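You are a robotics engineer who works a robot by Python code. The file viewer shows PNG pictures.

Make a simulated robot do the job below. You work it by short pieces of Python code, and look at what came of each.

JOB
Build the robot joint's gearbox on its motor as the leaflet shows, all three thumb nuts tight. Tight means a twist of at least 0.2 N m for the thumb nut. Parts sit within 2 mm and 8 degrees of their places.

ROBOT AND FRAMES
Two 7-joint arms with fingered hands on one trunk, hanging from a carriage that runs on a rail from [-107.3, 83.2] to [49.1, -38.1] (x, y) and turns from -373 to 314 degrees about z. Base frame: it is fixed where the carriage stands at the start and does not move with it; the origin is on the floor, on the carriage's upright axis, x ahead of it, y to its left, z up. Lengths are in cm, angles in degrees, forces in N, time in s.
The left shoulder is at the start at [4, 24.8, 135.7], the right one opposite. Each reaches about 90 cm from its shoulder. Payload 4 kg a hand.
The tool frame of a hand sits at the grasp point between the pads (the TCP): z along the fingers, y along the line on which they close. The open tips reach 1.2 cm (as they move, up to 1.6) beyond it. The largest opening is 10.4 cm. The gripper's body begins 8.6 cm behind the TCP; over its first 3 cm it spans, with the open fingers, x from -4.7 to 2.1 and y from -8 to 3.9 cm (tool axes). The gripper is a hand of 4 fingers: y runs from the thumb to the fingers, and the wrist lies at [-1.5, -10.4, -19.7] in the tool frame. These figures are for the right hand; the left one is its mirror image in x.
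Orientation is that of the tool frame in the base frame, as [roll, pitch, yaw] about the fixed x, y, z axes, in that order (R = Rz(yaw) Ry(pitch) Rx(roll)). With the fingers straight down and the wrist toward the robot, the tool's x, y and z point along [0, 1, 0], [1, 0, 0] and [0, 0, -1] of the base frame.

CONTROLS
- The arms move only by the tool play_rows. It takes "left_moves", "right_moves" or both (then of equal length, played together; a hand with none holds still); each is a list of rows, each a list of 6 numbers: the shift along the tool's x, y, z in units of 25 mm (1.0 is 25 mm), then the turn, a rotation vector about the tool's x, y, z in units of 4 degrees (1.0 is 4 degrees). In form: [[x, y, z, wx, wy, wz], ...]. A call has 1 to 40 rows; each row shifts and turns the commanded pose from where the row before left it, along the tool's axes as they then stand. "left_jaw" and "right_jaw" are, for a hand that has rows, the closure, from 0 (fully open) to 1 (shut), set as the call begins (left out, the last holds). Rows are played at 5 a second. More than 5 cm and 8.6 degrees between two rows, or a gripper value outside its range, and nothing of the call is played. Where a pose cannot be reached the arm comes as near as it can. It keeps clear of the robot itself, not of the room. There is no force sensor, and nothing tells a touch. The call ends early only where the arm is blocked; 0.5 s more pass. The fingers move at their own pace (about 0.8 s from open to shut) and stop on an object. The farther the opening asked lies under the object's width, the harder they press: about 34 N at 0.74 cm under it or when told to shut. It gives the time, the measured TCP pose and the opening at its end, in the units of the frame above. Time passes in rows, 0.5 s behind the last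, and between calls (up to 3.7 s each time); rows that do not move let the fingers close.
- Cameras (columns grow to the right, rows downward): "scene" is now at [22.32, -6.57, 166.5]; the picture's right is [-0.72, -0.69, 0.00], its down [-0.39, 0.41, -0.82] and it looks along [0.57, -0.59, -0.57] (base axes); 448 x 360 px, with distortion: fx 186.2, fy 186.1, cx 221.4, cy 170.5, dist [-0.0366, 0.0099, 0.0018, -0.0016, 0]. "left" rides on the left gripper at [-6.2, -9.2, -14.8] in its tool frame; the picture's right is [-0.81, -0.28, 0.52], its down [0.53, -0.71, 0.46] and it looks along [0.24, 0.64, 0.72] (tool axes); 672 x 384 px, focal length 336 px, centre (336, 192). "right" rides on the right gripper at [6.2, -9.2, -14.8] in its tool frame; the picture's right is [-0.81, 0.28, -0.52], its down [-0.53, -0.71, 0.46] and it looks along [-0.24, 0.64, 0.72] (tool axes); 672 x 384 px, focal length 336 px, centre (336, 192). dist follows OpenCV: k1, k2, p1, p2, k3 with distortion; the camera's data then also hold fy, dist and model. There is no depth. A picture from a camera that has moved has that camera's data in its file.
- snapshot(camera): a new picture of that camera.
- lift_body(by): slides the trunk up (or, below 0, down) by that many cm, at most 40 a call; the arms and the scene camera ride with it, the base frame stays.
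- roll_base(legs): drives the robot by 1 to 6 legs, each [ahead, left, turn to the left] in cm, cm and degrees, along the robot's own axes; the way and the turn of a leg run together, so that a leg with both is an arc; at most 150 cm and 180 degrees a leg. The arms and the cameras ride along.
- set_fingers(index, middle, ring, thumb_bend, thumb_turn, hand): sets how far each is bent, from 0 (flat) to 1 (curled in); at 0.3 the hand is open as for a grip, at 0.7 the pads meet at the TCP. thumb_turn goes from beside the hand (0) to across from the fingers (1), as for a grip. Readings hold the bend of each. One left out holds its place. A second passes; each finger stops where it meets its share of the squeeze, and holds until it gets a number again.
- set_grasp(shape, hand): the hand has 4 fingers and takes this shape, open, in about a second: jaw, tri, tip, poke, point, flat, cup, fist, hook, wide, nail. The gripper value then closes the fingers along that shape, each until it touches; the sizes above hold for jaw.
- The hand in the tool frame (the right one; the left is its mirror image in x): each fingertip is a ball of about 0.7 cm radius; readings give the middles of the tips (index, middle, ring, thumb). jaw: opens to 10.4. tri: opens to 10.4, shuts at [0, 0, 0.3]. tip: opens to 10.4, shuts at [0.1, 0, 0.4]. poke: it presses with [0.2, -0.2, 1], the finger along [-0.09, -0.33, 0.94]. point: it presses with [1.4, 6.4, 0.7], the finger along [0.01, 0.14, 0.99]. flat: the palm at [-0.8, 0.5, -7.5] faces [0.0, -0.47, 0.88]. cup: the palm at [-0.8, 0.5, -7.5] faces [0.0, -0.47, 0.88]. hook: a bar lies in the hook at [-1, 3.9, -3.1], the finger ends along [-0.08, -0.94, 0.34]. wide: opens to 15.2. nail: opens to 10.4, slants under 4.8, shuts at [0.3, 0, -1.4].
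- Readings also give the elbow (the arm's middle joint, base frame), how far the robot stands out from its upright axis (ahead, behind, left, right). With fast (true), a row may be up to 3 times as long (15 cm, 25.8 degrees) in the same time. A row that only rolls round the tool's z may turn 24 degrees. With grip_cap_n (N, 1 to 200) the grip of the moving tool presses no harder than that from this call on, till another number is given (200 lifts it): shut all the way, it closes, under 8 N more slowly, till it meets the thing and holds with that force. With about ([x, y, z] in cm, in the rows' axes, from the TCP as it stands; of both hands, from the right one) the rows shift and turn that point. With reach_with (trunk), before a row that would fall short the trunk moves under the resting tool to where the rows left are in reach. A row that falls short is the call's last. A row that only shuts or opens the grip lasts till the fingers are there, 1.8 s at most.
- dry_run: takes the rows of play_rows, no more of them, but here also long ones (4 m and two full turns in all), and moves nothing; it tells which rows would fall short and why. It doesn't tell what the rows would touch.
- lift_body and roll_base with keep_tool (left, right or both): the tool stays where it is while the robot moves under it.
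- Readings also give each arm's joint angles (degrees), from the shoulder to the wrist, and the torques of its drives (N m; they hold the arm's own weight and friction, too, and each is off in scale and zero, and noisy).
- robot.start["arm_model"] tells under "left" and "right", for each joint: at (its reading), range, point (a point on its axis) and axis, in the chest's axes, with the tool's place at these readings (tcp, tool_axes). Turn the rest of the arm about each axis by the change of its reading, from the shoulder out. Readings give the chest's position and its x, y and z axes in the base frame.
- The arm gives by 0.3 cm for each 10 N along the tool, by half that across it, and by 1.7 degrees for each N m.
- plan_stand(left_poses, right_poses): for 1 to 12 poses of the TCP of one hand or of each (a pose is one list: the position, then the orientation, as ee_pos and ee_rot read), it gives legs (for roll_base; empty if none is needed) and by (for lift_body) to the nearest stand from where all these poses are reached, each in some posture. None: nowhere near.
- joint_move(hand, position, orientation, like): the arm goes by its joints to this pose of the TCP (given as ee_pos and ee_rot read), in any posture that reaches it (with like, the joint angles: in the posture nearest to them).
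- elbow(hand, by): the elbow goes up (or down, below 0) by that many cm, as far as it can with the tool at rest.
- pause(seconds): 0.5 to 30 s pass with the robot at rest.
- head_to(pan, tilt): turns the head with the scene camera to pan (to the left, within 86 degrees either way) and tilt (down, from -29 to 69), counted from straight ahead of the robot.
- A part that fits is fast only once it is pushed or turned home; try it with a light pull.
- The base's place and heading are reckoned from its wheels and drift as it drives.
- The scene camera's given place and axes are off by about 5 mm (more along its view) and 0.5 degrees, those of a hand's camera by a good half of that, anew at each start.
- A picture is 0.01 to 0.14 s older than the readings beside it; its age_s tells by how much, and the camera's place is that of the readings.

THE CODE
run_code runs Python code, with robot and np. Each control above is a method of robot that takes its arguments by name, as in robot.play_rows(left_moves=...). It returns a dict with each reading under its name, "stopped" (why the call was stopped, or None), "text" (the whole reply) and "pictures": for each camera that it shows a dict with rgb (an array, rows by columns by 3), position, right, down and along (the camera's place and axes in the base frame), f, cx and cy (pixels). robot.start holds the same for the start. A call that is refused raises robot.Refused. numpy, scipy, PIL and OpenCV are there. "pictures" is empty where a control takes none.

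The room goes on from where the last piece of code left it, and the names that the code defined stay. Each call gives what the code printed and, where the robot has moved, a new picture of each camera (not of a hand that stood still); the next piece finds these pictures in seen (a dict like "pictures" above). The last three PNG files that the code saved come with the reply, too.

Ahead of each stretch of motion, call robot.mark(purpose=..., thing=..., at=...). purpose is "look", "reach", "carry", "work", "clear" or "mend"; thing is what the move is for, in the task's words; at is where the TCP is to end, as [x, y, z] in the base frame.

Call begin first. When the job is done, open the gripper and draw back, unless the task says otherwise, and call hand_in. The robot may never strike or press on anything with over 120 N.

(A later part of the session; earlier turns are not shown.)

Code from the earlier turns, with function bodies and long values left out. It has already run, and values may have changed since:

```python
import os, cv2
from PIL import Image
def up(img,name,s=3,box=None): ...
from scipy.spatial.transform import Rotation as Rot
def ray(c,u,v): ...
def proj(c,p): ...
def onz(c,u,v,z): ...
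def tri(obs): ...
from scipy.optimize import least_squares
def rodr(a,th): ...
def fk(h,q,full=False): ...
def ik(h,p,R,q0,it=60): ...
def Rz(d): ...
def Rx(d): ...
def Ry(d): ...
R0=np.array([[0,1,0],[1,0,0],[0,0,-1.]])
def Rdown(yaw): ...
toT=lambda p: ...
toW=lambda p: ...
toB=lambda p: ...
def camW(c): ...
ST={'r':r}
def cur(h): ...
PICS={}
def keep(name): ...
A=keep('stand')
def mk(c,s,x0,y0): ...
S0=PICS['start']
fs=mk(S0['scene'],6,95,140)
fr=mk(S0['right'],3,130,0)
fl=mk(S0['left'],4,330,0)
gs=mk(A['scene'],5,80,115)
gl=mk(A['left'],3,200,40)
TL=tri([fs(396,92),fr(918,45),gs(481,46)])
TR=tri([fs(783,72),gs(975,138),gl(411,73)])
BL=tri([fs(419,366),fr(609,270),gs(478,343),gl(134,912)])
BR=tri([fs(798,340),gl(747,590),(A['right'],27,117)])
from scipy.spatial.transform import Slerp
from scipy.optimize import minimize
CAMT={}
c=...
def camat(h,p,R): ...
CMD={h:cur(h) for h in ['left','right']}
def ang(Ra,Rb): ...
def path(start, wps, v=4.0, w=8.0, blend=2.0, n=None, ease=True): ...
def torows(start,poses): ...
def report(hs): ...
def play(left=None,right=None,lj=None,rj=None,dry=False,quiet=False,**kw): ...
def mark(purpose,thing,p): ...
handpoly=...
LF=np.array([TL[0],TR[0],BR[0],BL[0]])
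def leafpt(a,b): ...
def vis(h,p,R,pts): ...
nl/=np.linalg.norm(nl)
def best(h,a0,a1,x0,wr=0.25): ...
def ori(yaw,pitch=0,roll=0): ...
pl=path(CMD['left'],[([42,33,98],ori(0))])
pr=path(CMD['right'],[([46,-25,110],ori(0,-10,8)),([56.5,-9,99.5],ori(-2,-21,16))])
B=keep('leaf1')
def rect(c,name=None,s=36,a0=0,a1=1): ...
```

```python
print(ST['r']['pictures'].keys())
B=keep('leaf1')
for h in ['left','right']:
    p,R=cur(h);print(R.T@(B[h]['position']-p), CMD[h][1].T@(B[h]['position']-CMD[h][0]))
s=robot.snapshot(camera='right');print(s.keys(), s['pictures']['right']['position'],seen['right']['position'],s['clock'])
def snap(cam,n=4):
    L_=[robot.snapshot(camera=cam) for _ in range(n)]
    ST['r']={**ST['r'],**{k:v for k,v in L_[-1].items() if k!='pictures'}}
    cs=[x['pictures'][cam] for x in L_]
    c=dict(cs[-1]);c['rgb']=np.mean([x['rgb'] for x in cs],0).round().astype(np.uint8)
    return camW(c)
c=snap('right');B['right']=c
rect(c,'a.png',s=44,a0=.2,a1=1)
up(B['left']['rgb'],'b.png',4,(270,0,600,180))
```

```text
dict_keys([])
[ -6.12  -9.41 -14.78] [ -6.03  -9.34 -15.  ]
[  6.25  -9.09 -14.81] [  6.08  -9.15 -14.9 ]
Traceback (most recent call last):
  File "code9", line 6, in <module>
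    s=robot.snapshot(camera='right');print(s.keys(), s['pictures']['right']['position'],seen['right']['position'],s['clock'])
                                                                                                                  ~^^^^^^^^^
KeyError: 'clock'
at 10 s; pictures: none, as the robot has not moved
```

```python
print(s.keys(), s['text'], s['pictures']['right']['position'],seen['right']['position'])
def snap(cam,n=4):
    L_=[robot.snapshot(camera=cam) for _ in range(n)]
    cs=[x['pictures'][cam] for x in L_]
    c=dict(cs[-1]);c['rgb']=np.mean([x['rgb'] for x in cs],0).round().astype(np.uint8)
    return camW(c)
c=snap('right');B['right']=c
print(np.abs(c['rgb'].astype(int)-seen['right']['rgb']).mean())
rect(c,'a.png',s=44,a0=.2,a1=1)
up(B['left']['rgb'],'b.png',4,(270,0,600,180))
```

```text
dict_keys(['stopped', 'text', 'taken', 'pictures']) taken [ 71.24 -64.47 111.16] [ 71.24 -64.47 111.16]
2.3365355799437832
at 10 s; pictures: a.png, b.png
```

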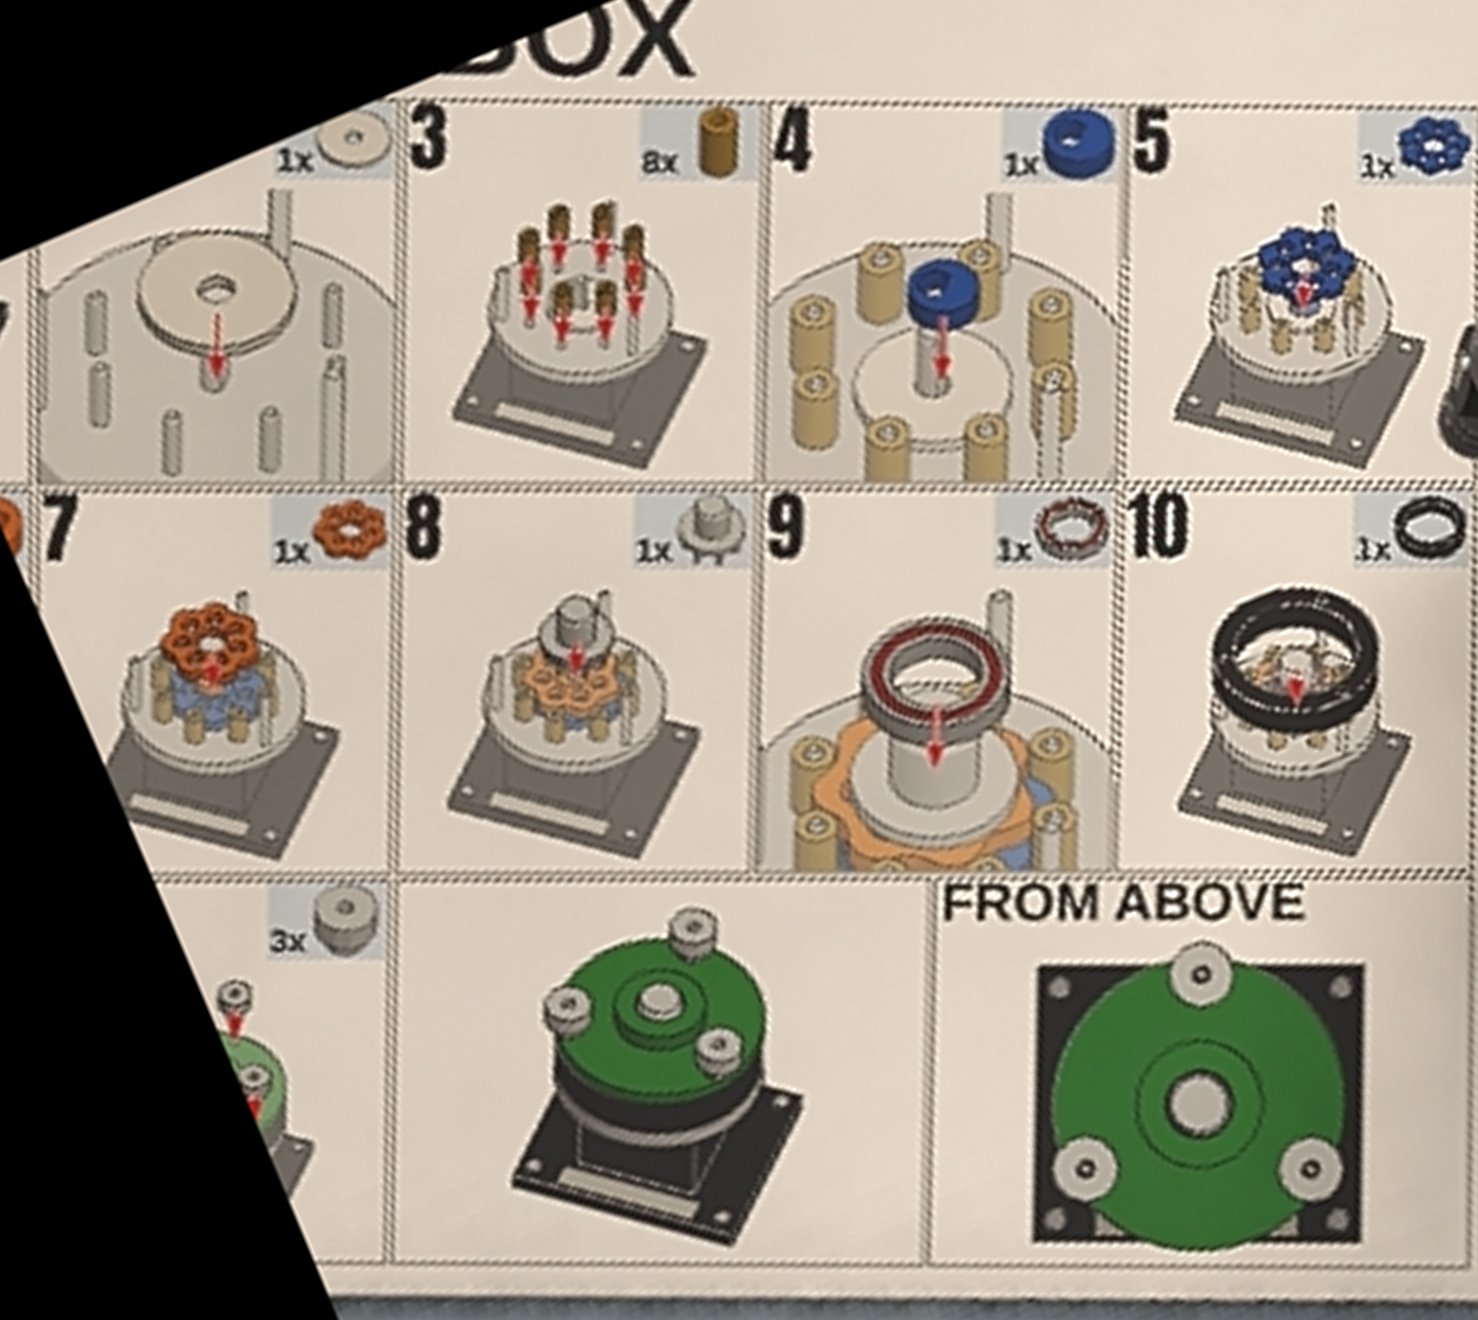

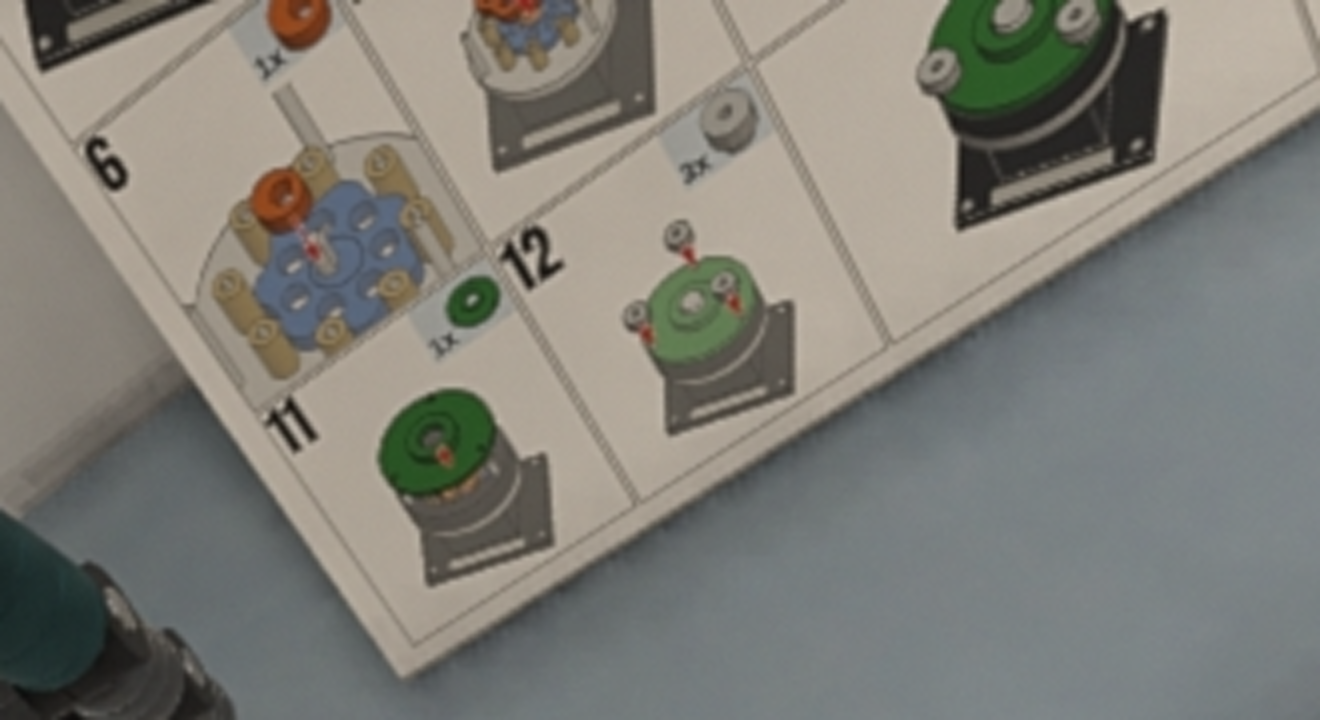

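```python
B['left']=snap('left');B['scene']=snap('scene')
pr=path(CMD['right'],[([43,0.5,95.5],ori(10))])
mark('reach','roller beside the motor',pr[-1][0])
ST['r']=robot.set_grasp(shape='tip',hand='right')
play(right=pr,rj=0.7)
print(ST['r']['right_fingertips'],ST['r']['right_bend'])
mark('reach','white washer',[46,28.6,82])
ST['r']=robot.set_grasp(shape='nail',hand='left')
print(ST['r']['text'])
C={k:snap(k) for k in ['left','right','scene']};PICS['C']=C
up(C['right']['rgb'],'a.png',4,(0,40,340,360))
up(B['left']['rgb'],'b.png',4,(300,130,672,384))
```

```text
right at [43.    0.41 95.6 ] err [-0.   -0.09  0.1 ] rot err [ 0.21 -0.06  0.1 ] w 2.84 q [11.3, 12.2, -47.7, 114.6, -6.8, -84.1, 39.9]
[[-0.03, 2.2, 0.39], [-0.91, -0.36, -4.72], [-2.49, -0.69, -5.53], [0.01, -2.3, 0.38]] [0.58, 0.93, 0.95, 0.59, 1.0]
clock: 13.8
left_ee_pos: [95.83, -33.1, 98.23]
left_ee_rot: [180.0, 0.0, 51.6]
left_gripper_width: 10.31
left_shape: nail
left_bend: [0.31, 0.92, 0.92, 0.3, 0.97]
left_fingertips: [[-0.04, 5.83, 0.35], [0.88, -0.27, -4.58], [2.51, -0.82, -5.09], [0.07, -5.94, 0.21]]
left_joint angles: [-19.8, 47.2, 1.9, 129.8, 27.9, -66.8, 29.5]
left_joint torques: [6.11, 7.93, 6.56, 6.2, -0.22, 0.54, 0.03]
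left_elbow: [72.16, 6.09, 114.08]
right_ee_pos: [76.26, -59.32, 95.6]
right_ee_rot: [179.9, -0.2, 61.7]
right_gripper_width: 2.85
right_shape: tip
right_bend: [0.58, 0.93, 0.95, 0.59, 1.0]
right_fingertips: [[-0.03, 2.2, 0.39], [-0.91, -0.36, -4.72], [-2.49, -0.69, -5.53], [0.01, -2.3, 0.38]]
right_joint angles: [11.3, 12.2, -47.6, 114.6, -6.7, -84.1, 39.9]
right_joint torques: [8.51, -4.01, 2.52, 7.74, -0.48, 0.61, -0.02]
right_elbow: [33.6, -63.5, 104.79]
trunk travel left (down, up): [-47.9, 28.4]
robot x, y, heading: [42.41, -32.93, -38.5]
stands out: [48.7, 9.4, 56.9, 36.7]
chest position: [42.24, -32.84, 135.78]
chest axes: [[0.7837, -0.6212, 0.0], [0.6212, 0.7837, 0.0], [0.0, 0.0, 1.0]]
head pan, tilt: [12.0, 58.1]
at 14 s; pictures: scene, right, a.png, b.png
```

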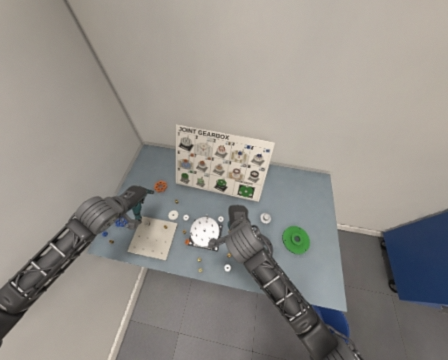

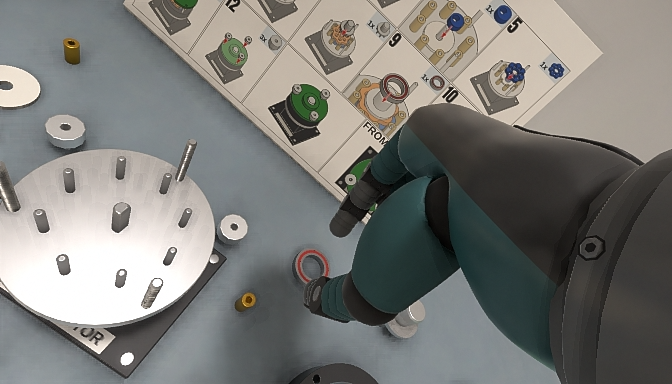

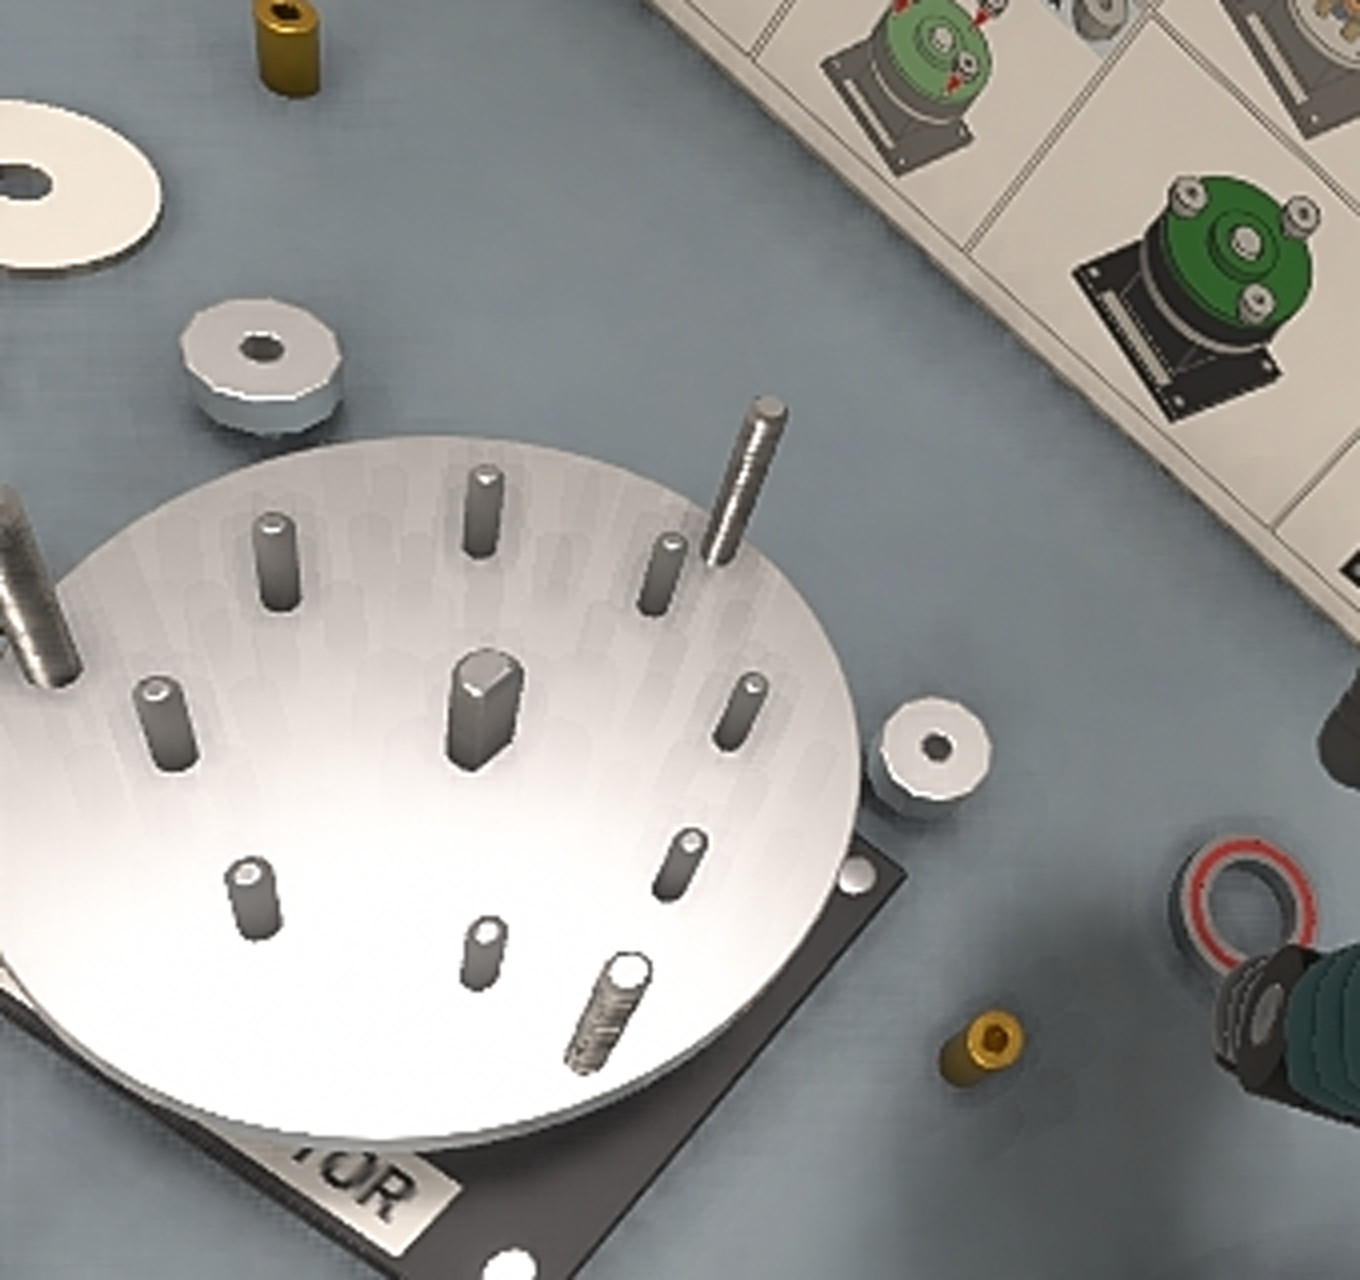

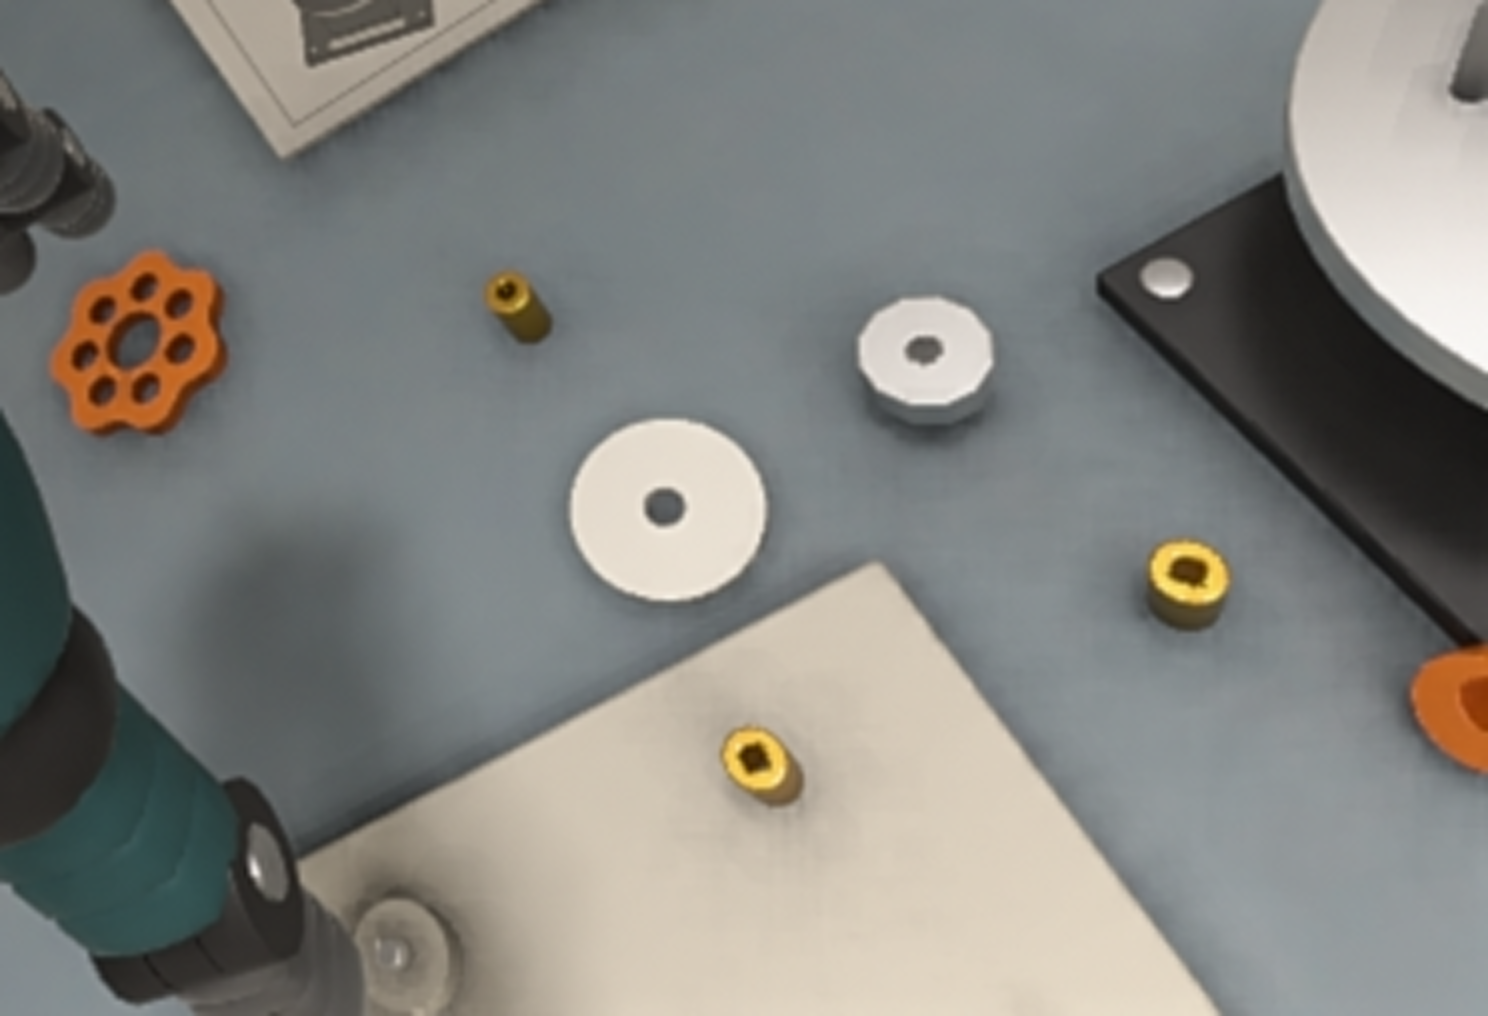

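```python
up(B['scene']['rgb'],'a.png',8,(85,170,275,290))
up(C['scene']['rgb'],'b.png',8,(200,160,350,315))
up(S0['right']['rgb'],'c.png',7,(170,0,380,150))
```

```text
at 14 s; pictures: a.png, b.png, c.png
```

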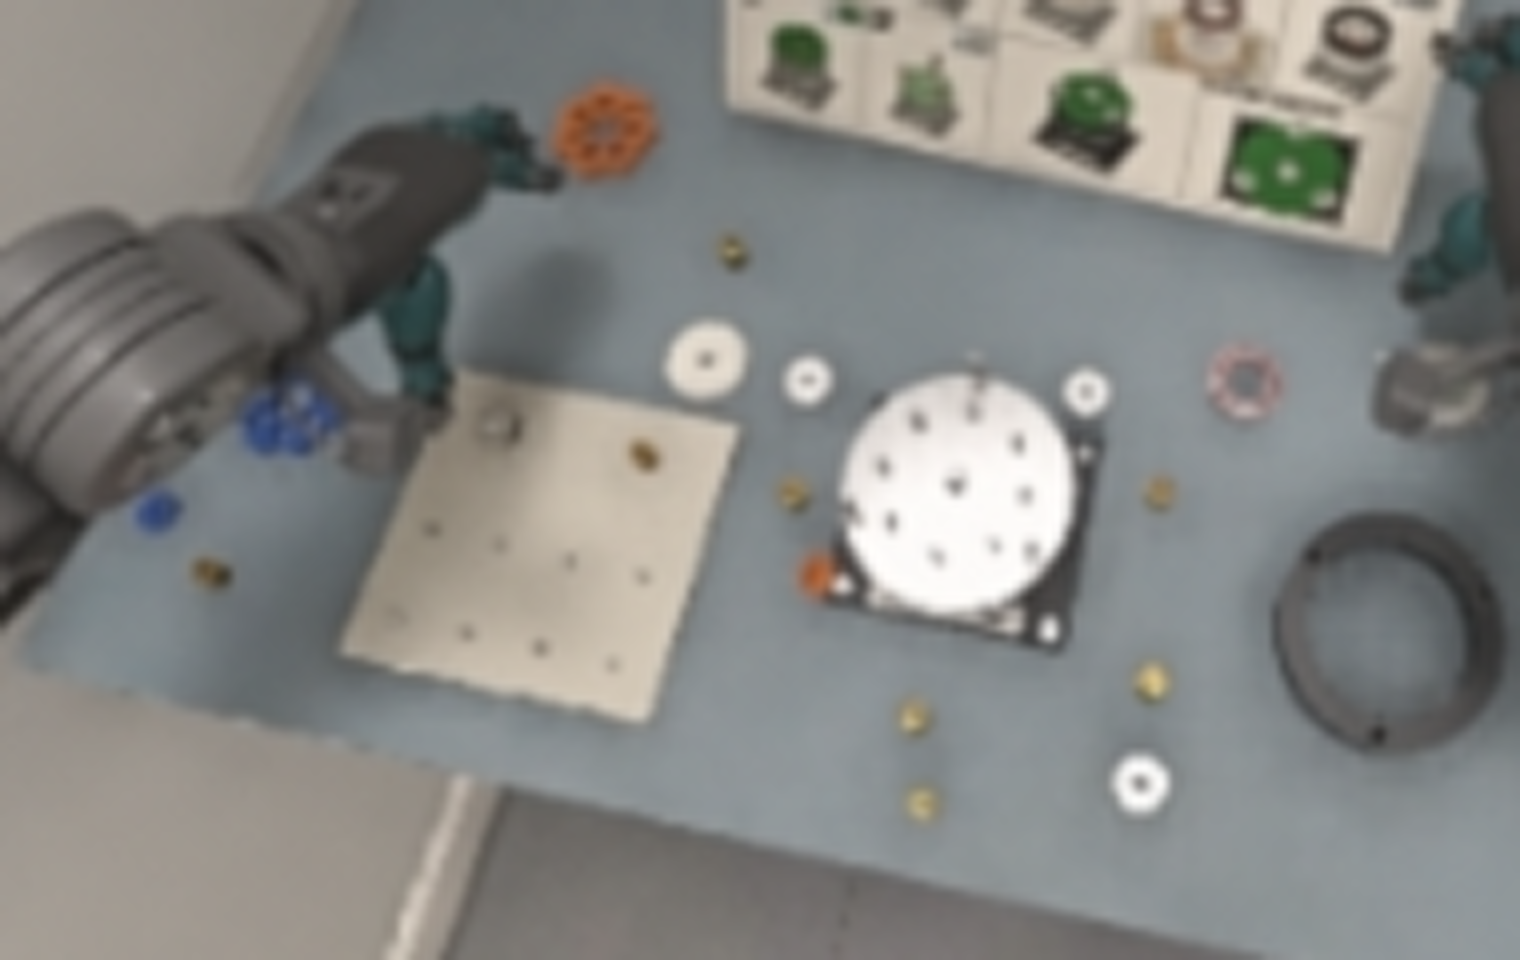

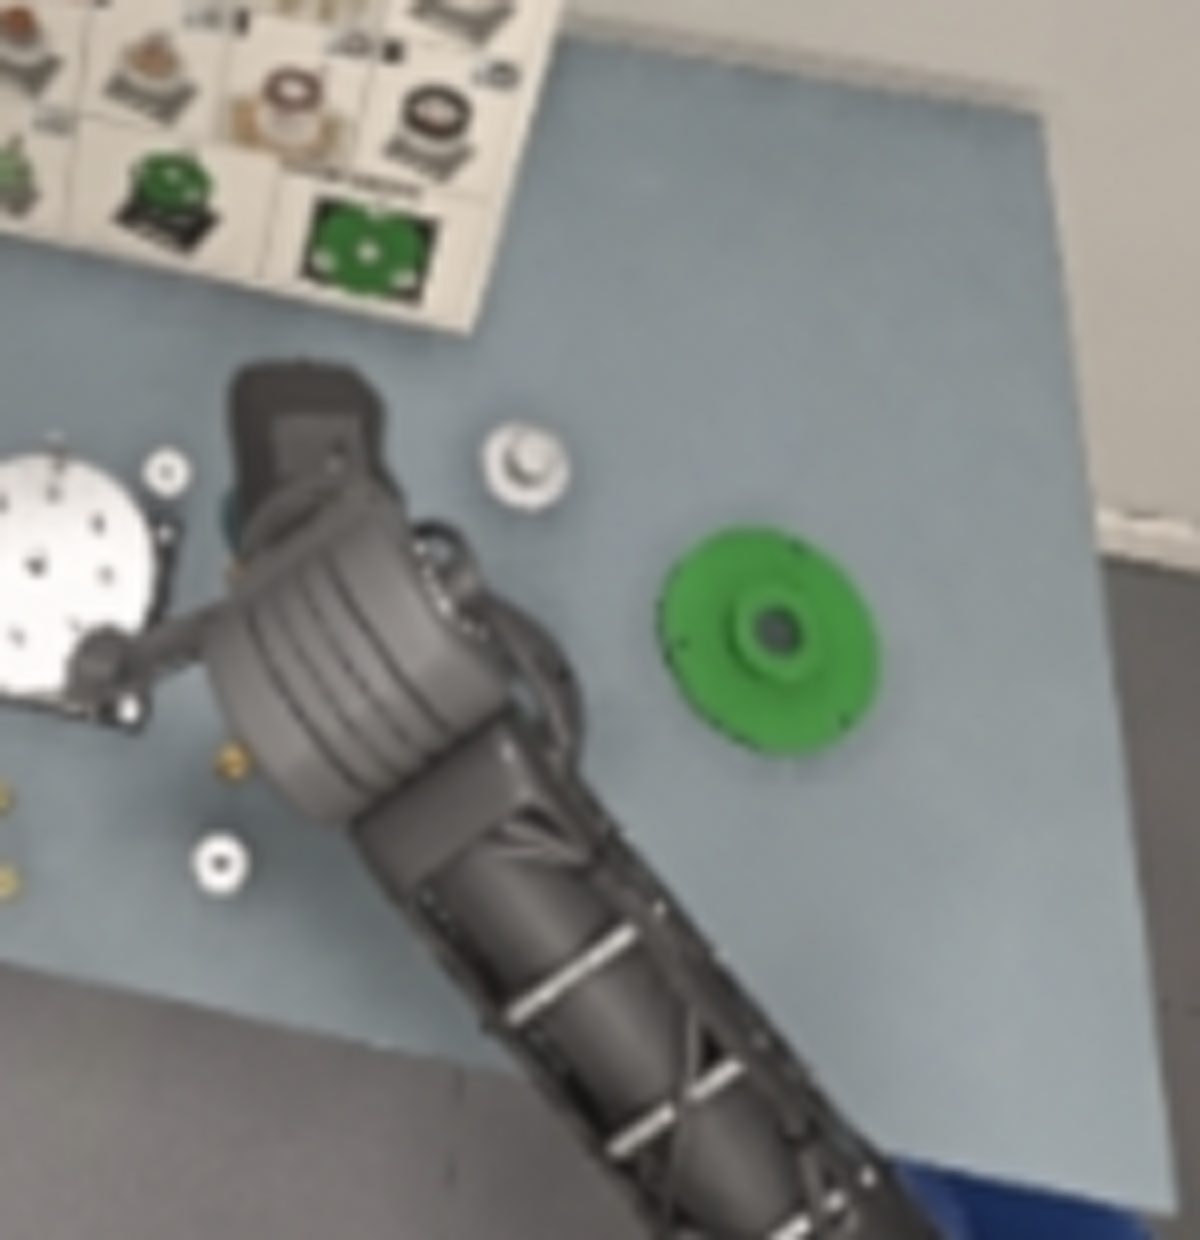

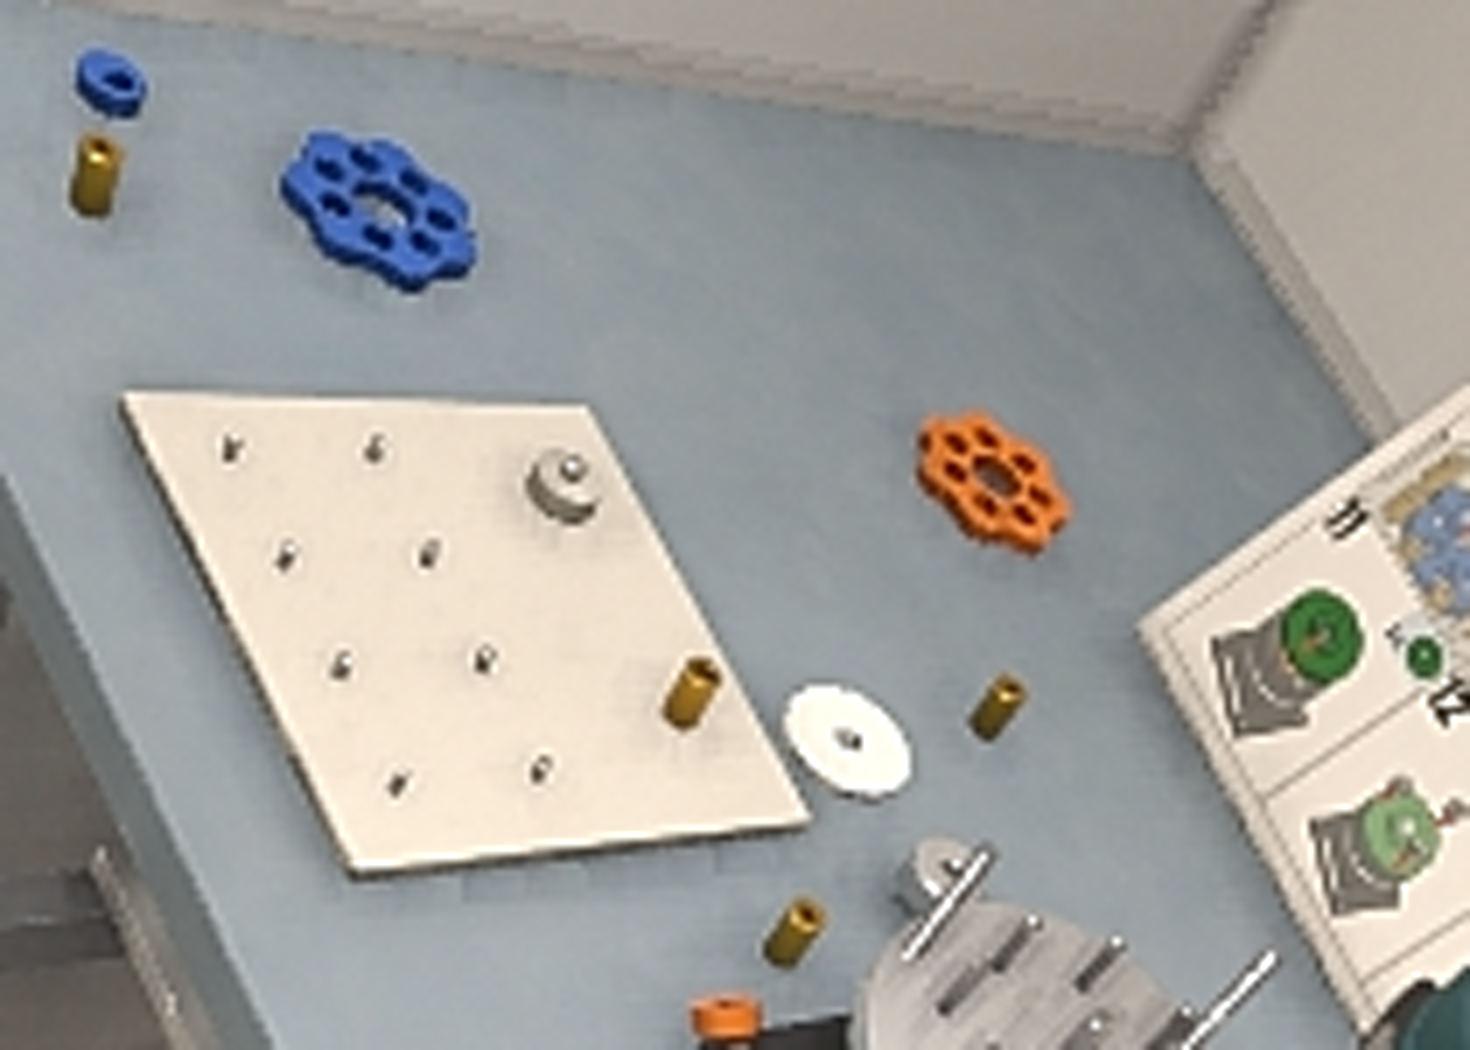

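```python
cr=mk(C['right'],4,0,40);bl=mk(B['left'],4,300,130);bs=mk(B['scene'],8,85,170)
for h in ['left','right']:
    p,R=cur(h);print(R.T@(C[h]['position']-p), CMD[h][1].T@(C[h]['position']-CMD[h][0]))
print('washer',tri([cr(20,182),bl(665,507)]),tri([cr(20,182),bl(665,507),bs(706,360)]))
print('roller',tri([cr(286,11),bl(507,289)]))
print('nut2',tri([cr(261,347),bl(924,350)]))
print('bearing',tri([cr(1249,905),gl(711,828),bs(1246,382)]),tri([cr(1249,905),gl(711,828)]))
print('rollerR',tri([cr(996,1038),gl(704,1023)]))
# motor
ptop=[(672,543),(487,475),(273,523),(157,689),(248,873),(488,931),(692,841),(753,684)]
pbot=[(652,604),(480,546),(281,596),(177,754),(260,921),(478,975),(668,887),(728,738)]
stop=[(769,408),None,(629,971)];sbot=[(717,554),(55,667),(583,1059)]
sct=[(973,407),(917,418),(881,465),(888,521),(935,556),(995,545),(1025,494),(1018,441)]
def mpts(x):
    cx,cy,z0,Rp,hp,Rs,hs,a0,a1=x
    a=np.radians(a0+45*np.arange(8));b=np.radians(a1+120*np.arange(3))
    pb=np.c_[cx+Rp*np.cos(a),cy+Rp*np.sin(a),np.full(8,z0)];sb=np.c_[cx+Rs*np.cos(b),cy+Rs*np.sin(b),np.full(3,z0)]
    return pb,pb+[0,0,hp],sb,sb+[0,0,hs]
def res(x):
    pb,pt,sb,st=mpts(x);e=[]
    for X,U,f in [(pb,pbot,cr),(pt,ptop,cr),(sb,sbot,cr),(st,stop,cr),(pt,sct,bs),(sb,[None,(1468,88),None],bl)]:
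        for p,u in zip(X,U):
            if u: c,a,b=f(*u);e+=list((proj(c,p)[0]-[a,b])*(0.3 if f is not cr else 1))
    return np.array(e)
o=least_squares(res,[41,12,85,3,1.5,5,3.5,0,0]);print(o.x,o.fun.round(1))
```

```text
[ -6.13  -9.42 -14.78] [ -6.03  -9.35 -15.01]
[  6.18  -9.17 -14.78] [  6.    -9.2  -14.89]
washer (array([46.02, 28.07, 79.56]), [0.07, 0.07]) (array([45.87, 28.44, 79.73]), [0.45, 0.37, 0.78])
roller (array([52.5 , 28.5 , 81.33]), [0.01, 0.01])
nut2 (array([45.59, 21.47, 81.53]), [0.07, 0.07])
bearing (array([50.32, -2.06, 81.2 ]), [0.37, 0.36, 0.71]) (array([50.26, -2.43, 81.33]), [0.04, 0.04])
rollerR (array([43.11,  1.08, 83.16]), [0.05, 0.05])
[40.47 11.1  86.77  3.68  2.18  5.22  4.81  0.49 -0.55] [ 0.6 -0.3  0.2 -0.8  0.4 -0.3 -0.1 -0.4  0.2  0.   0.5 -0.6  0.4 -0.3  0.5 -0.5  0.3 -0.2  0.2 -0.   0.3  0.3  0.3  0.2  0.4 -0.2 -0.  -0.1 -0.1  0.   0.4
 -0.   1.   0.4  1.8 -1.2 -1.  -1.6  1.5  0.3 -2.4 -0.8  0.8 -0.2  0.9 -0.2  0.9 -0.2  0.9 -0.2  0.9 -0.3  0.8 -0.3  1.  -0.2  0.9 -0.3 10.5 23.2]
at 14 s; pictures: none, as the robot has not moved
```

```python
def res(x):
    pb,pt,sb,st=mpts(x);e=[]
    for X,U,f in [(pb,pbot,cr),(pt,ptop,cr),(sb,sbot,cr),(st,stop,cr),(pt,sct,bs),(pb,[None,(1468,88)],bl)]:
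        for p,u in zip(X,U):
            if u: c,a,b=f(*u);e+=list((proj(c,p)[0]-[a,b])*(0.3 if f is not cr else 1))
    return np.array(e)
o=least_squares(res,[41,12,85,3,1.5,5,3.5,0,0]);print(o.x,o.fun.round(1));MX=o.x
print(proj(B['left'],mpts(MX)[0]))
def top(c,cen,half,z,s=60):
    n=int(2*half*s);i,j=np.meshgrid(np.arange(n),np.arange(n),indexing='ij')
    pts=np.stack([cen[0]+half-(i+.5)/s,cen[1]+half-(j+.5)/s,np.full(i.shape,float(z))],-1).reshape(-1,3)
    uv=proj(c,pts).reshape(n,n,2).astype(np.float32)
    im=cv2.remap(c['rgb'],uv[...,0],uv[...,1],cv2.INTER_CUBIC)
    for k in range(int(np.ceil(cen[0]-half)),int(cen[0]+half)+1):
        y=int((cen[0]+half-k)*s);cv2.line(im,(0,y),(10,y),(255,255,0),1);cv2.putText(im,str(k),(12,y+4),0,.4,(255,255,0),1)
    for k in range(int(np.ceil(cen[1]-half)),int(cen[1]+half)+1):
        x=int((cen[1]+half-k)*s);cv2.line(im,(x,0),(x,10),(255,255,0),1);cv2.putText(im,str(k),(x-8,22),0,.4,(255,255,0),1)
    return im
def save(name,*ims):
    H=max(i.shape[0] for i in ims)
    Image.fromarray(np.hstack([np.pad(i,((0,H-i.shape[0]),(0,4),(0,0))) for i in ims])).save(name)
save('a.png',top(B['left'],(46,26),8,79.5,45),top(C['right'],(40.5,11.1),7,MX[2]+2.3,50))
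for u in [(571,510),(767,510),(668,419),(668,601),(877,562),(300,857)]: print(onz(*bl(*u),79.5))
```

```text
[40.27 10.95 87.28  3.59  2.21  5.14  4.67  0.49  0.37] [ 0.2  0.2 -0.1 -0.2  0.2  0.3 -0.2  0.2  0.   0.5  0.1 -0.3 -0.   0.1  0.  -0.   0.1 -0.2 -0.  -0.1  0.   0.3 -0.1  0.1  0.  -0.2 -0.3 -0.1 -0.4  0.   0.2
 -0.   0.2 -0.2 -0.2  0.4  0.4 -0.9  0.5 -0.1 -0.8  0.2  0.9 -0.1  0.9 -0.1  1.  -0.2  1.  -0.2  1.  -0.2  0.9 -0.3  1.  -0.2  0.9 -0.2 -0.3 -0.3]
[[691.44 118.44]
 [665.71 150.64]
 [685.88 186.63]
 [749.73 208.34]
 [825.98 197.47]
 [857.79 156.61]
 [821.57 116.9 ]
 [751.69 103.74]]
[47.05 30.1  79.5 ]
[44.74 26.12 79.5 ]
[47.93 26.86 79.5 ]
[43.93 29.18 79.5 ]
[42.58 24.79 79.5 ]
[42.5  40.25 79.5 ]
at 14 s; pictures: a.png
```

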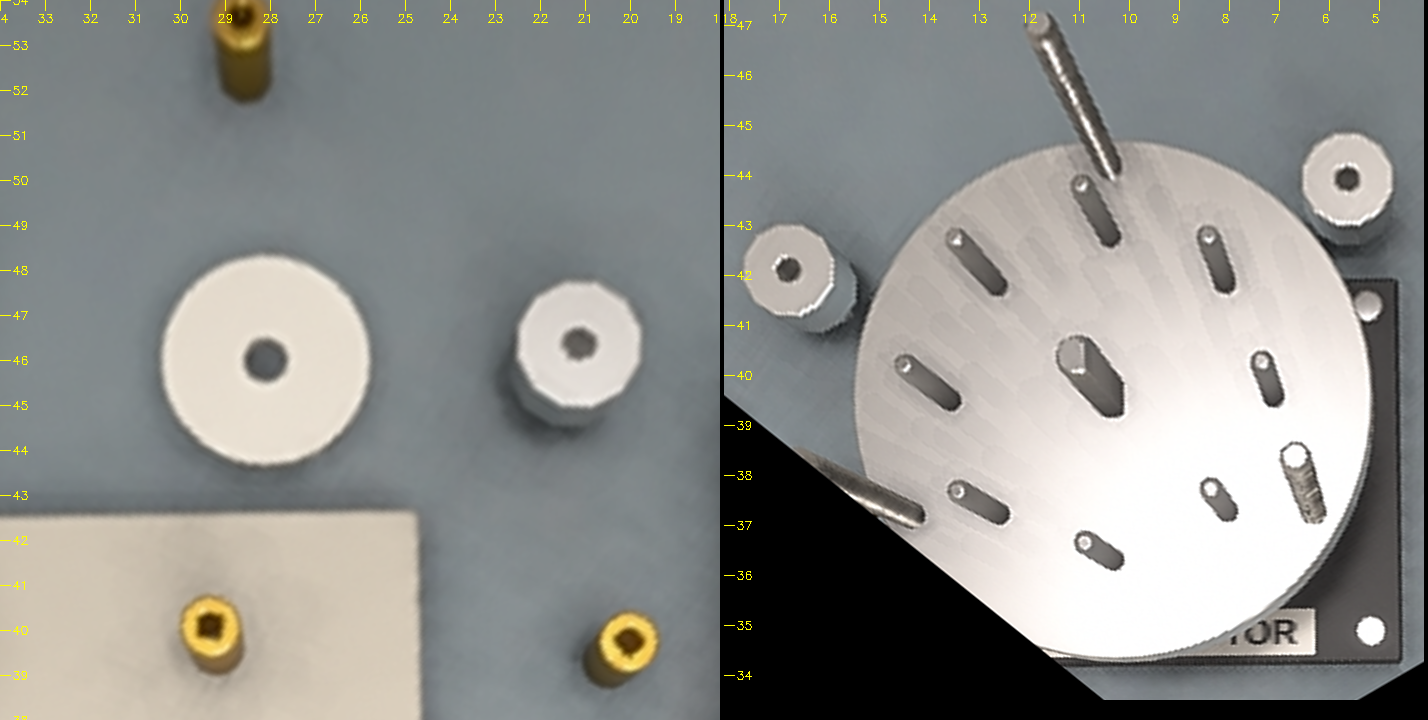

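```python
LOG=[]
def shots(name,cams=('left','right'),n=3):
    D={k:snap(k,n) for k in cams}
    for h in cams:
        if h=='scene': continue
        D[h]['hand']=h;D[h]['cmd']=CMD[h];D[h]['read']=cur(h);D[h]['tips']=np.array(ST['r'][h+'_fingertips']);D[h]['q']=ST['r'][h+'_joint angles']
    PICS[name]=D;return D
pl=path(CMD['left'],[([46,28.1,87],ori(-58)),([46,28.1,82.5],ori(-60))])
mark('reach','white washer',[46,28.1,80.3])
play(left=pl,lj=0.47)
print(ST['r']['left_fingertips'],ST['r']['left_bend'])
D=shots('D')
save('a.png',cv2.resize(D['left']['rgb'][130:384,230:500],None,fx=4,fy=4,interpolation=cv2.INTER_CUBIC))
up(D['right']['rgb'],'b.png',6,(0,0,140,160))
```

```text
left at [45.97 28.15 82.56] err [-0.03  0.05  0.06] rot err [0.04 0.14 0.2 ] w 5.51 q [7.1, 46.0, -28.4, 89.6, 75.2, -50.7, -54.3]
[[0.04, 3.42, -0.9], [0.86, -0.46, -4.69], [2.52, -0.67, -5.4], [-0.03, -3.56, -0.9]] [0.54, 0.93, 0.95, 0.38, 1.0]
at 16 s; pictures: scene, left, a.png, b.png
```

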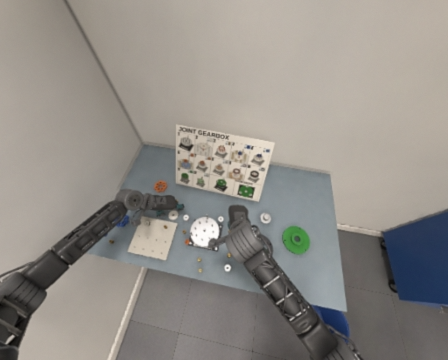

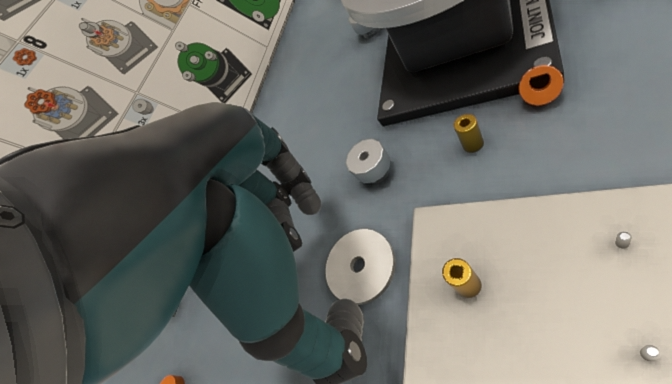

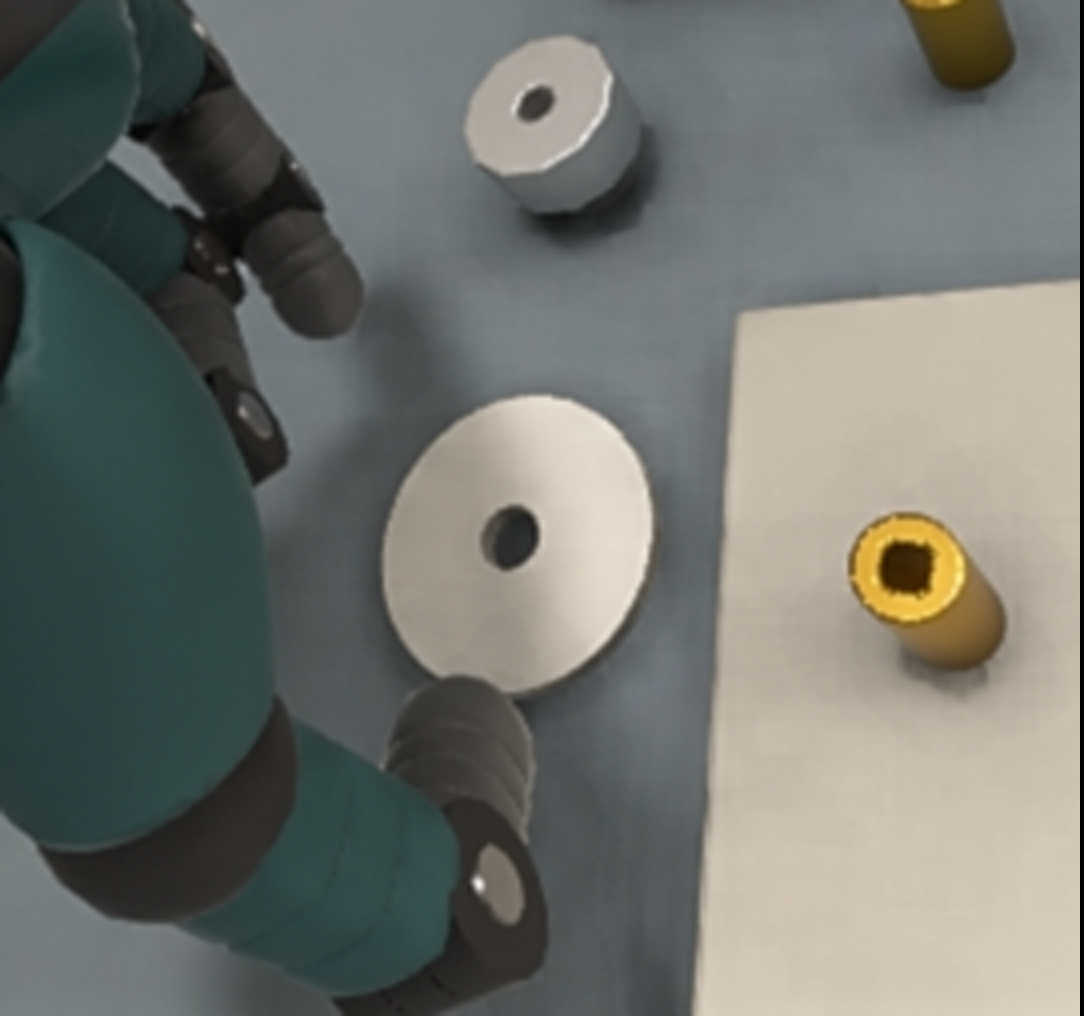

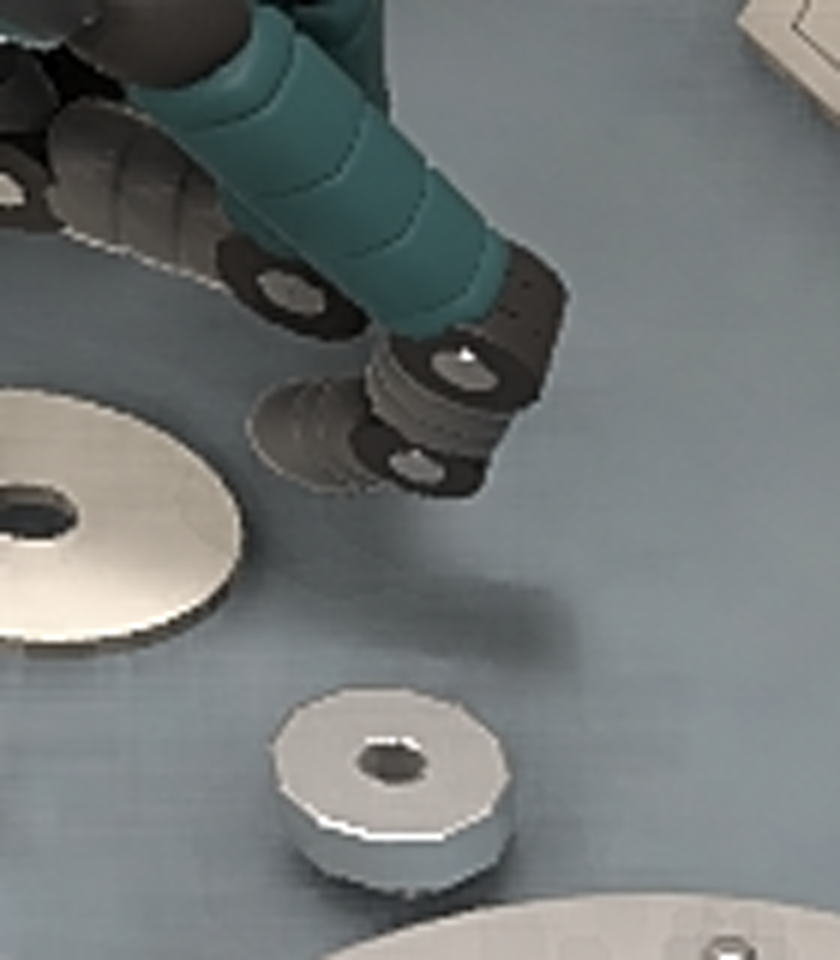

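```python
dl=mk(D['left'],4,230,130);dr=mk(D['right'],6,0,0)
up(D['left']['rgb'],'a.png',4,(330,0,672,200))
def draw(c,pts,s,box,col=(255,0,0),im=None,r=3):
    if im is None: im=cv2.resize(c['rgb'][box[1]:box[3],box[0]:box[2]],None,fx=s,fy=s,interpolation=cv2.INTER_CUBIC)
    for u,v in proj(c,pts):
        cv2.circle(im,(int(round((u-box[0]+.5)*s-.5)),int(round((v-box[1]+.5)*s-.5))),r,col,-1)
    return im
p,R=CMD['left'];tips=p+D['left']['tips']@R.T
print((proj(D['left'],tips)-[230,130]+.5)*4,(proj(D['right'],tips)+.5)*6)
print('washer',tri([dl(511,537),bl(665,507)]),tri([dl(511,537),bl(665,507),dr(30,512)]))
print('nut',tri([dl(535,103),bl(924,350)]),tri([dl(535,103),bl(924,350),dr(393,761)]))
print('roller',tri([dl(906,568),bl(753,757)]))
print('corner',tri([dl(739,313),bl(877,562)]))
print('tip',tri([dl(322,295),dr(305,430)]),tips[0])
print(R.T@(D['left']['position']-p))
```

```text
[[338.17 290.52]
 [170.32 435.87]
 [ 15.9  503.03]
 [482.56 728.28]] [[ 297.15  419.31]
 [-126.76  -11.3 ]
 [ -88.83 -153.33]
 [-435.23  174.75]]
washer (array([45.55, 28.09, 80.84]), [0.12, 0.12]) (array([45.99, 27.94, 79.91]), [0.2, 0.21, 0.08])
nut (array([45.24, 21.68, 82.51]), [0.13, 0.13]) (array([45.55, 21.38, 81.88]), [0.21, 0.22, 0.1])
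roller (array([39.41, 29.08, 83.09]), [0.1, 0.1])
corner (array([42.23, 24.91, 81.09]), [0.12, 0.12])
tip (array([47.94, 25.16, 83.27]), [0.15, 0.15]) [47.74 25.16 83.4 ]
[ -6.23  -9.46 -15.11]
at 16 s; pictures: a.png
```

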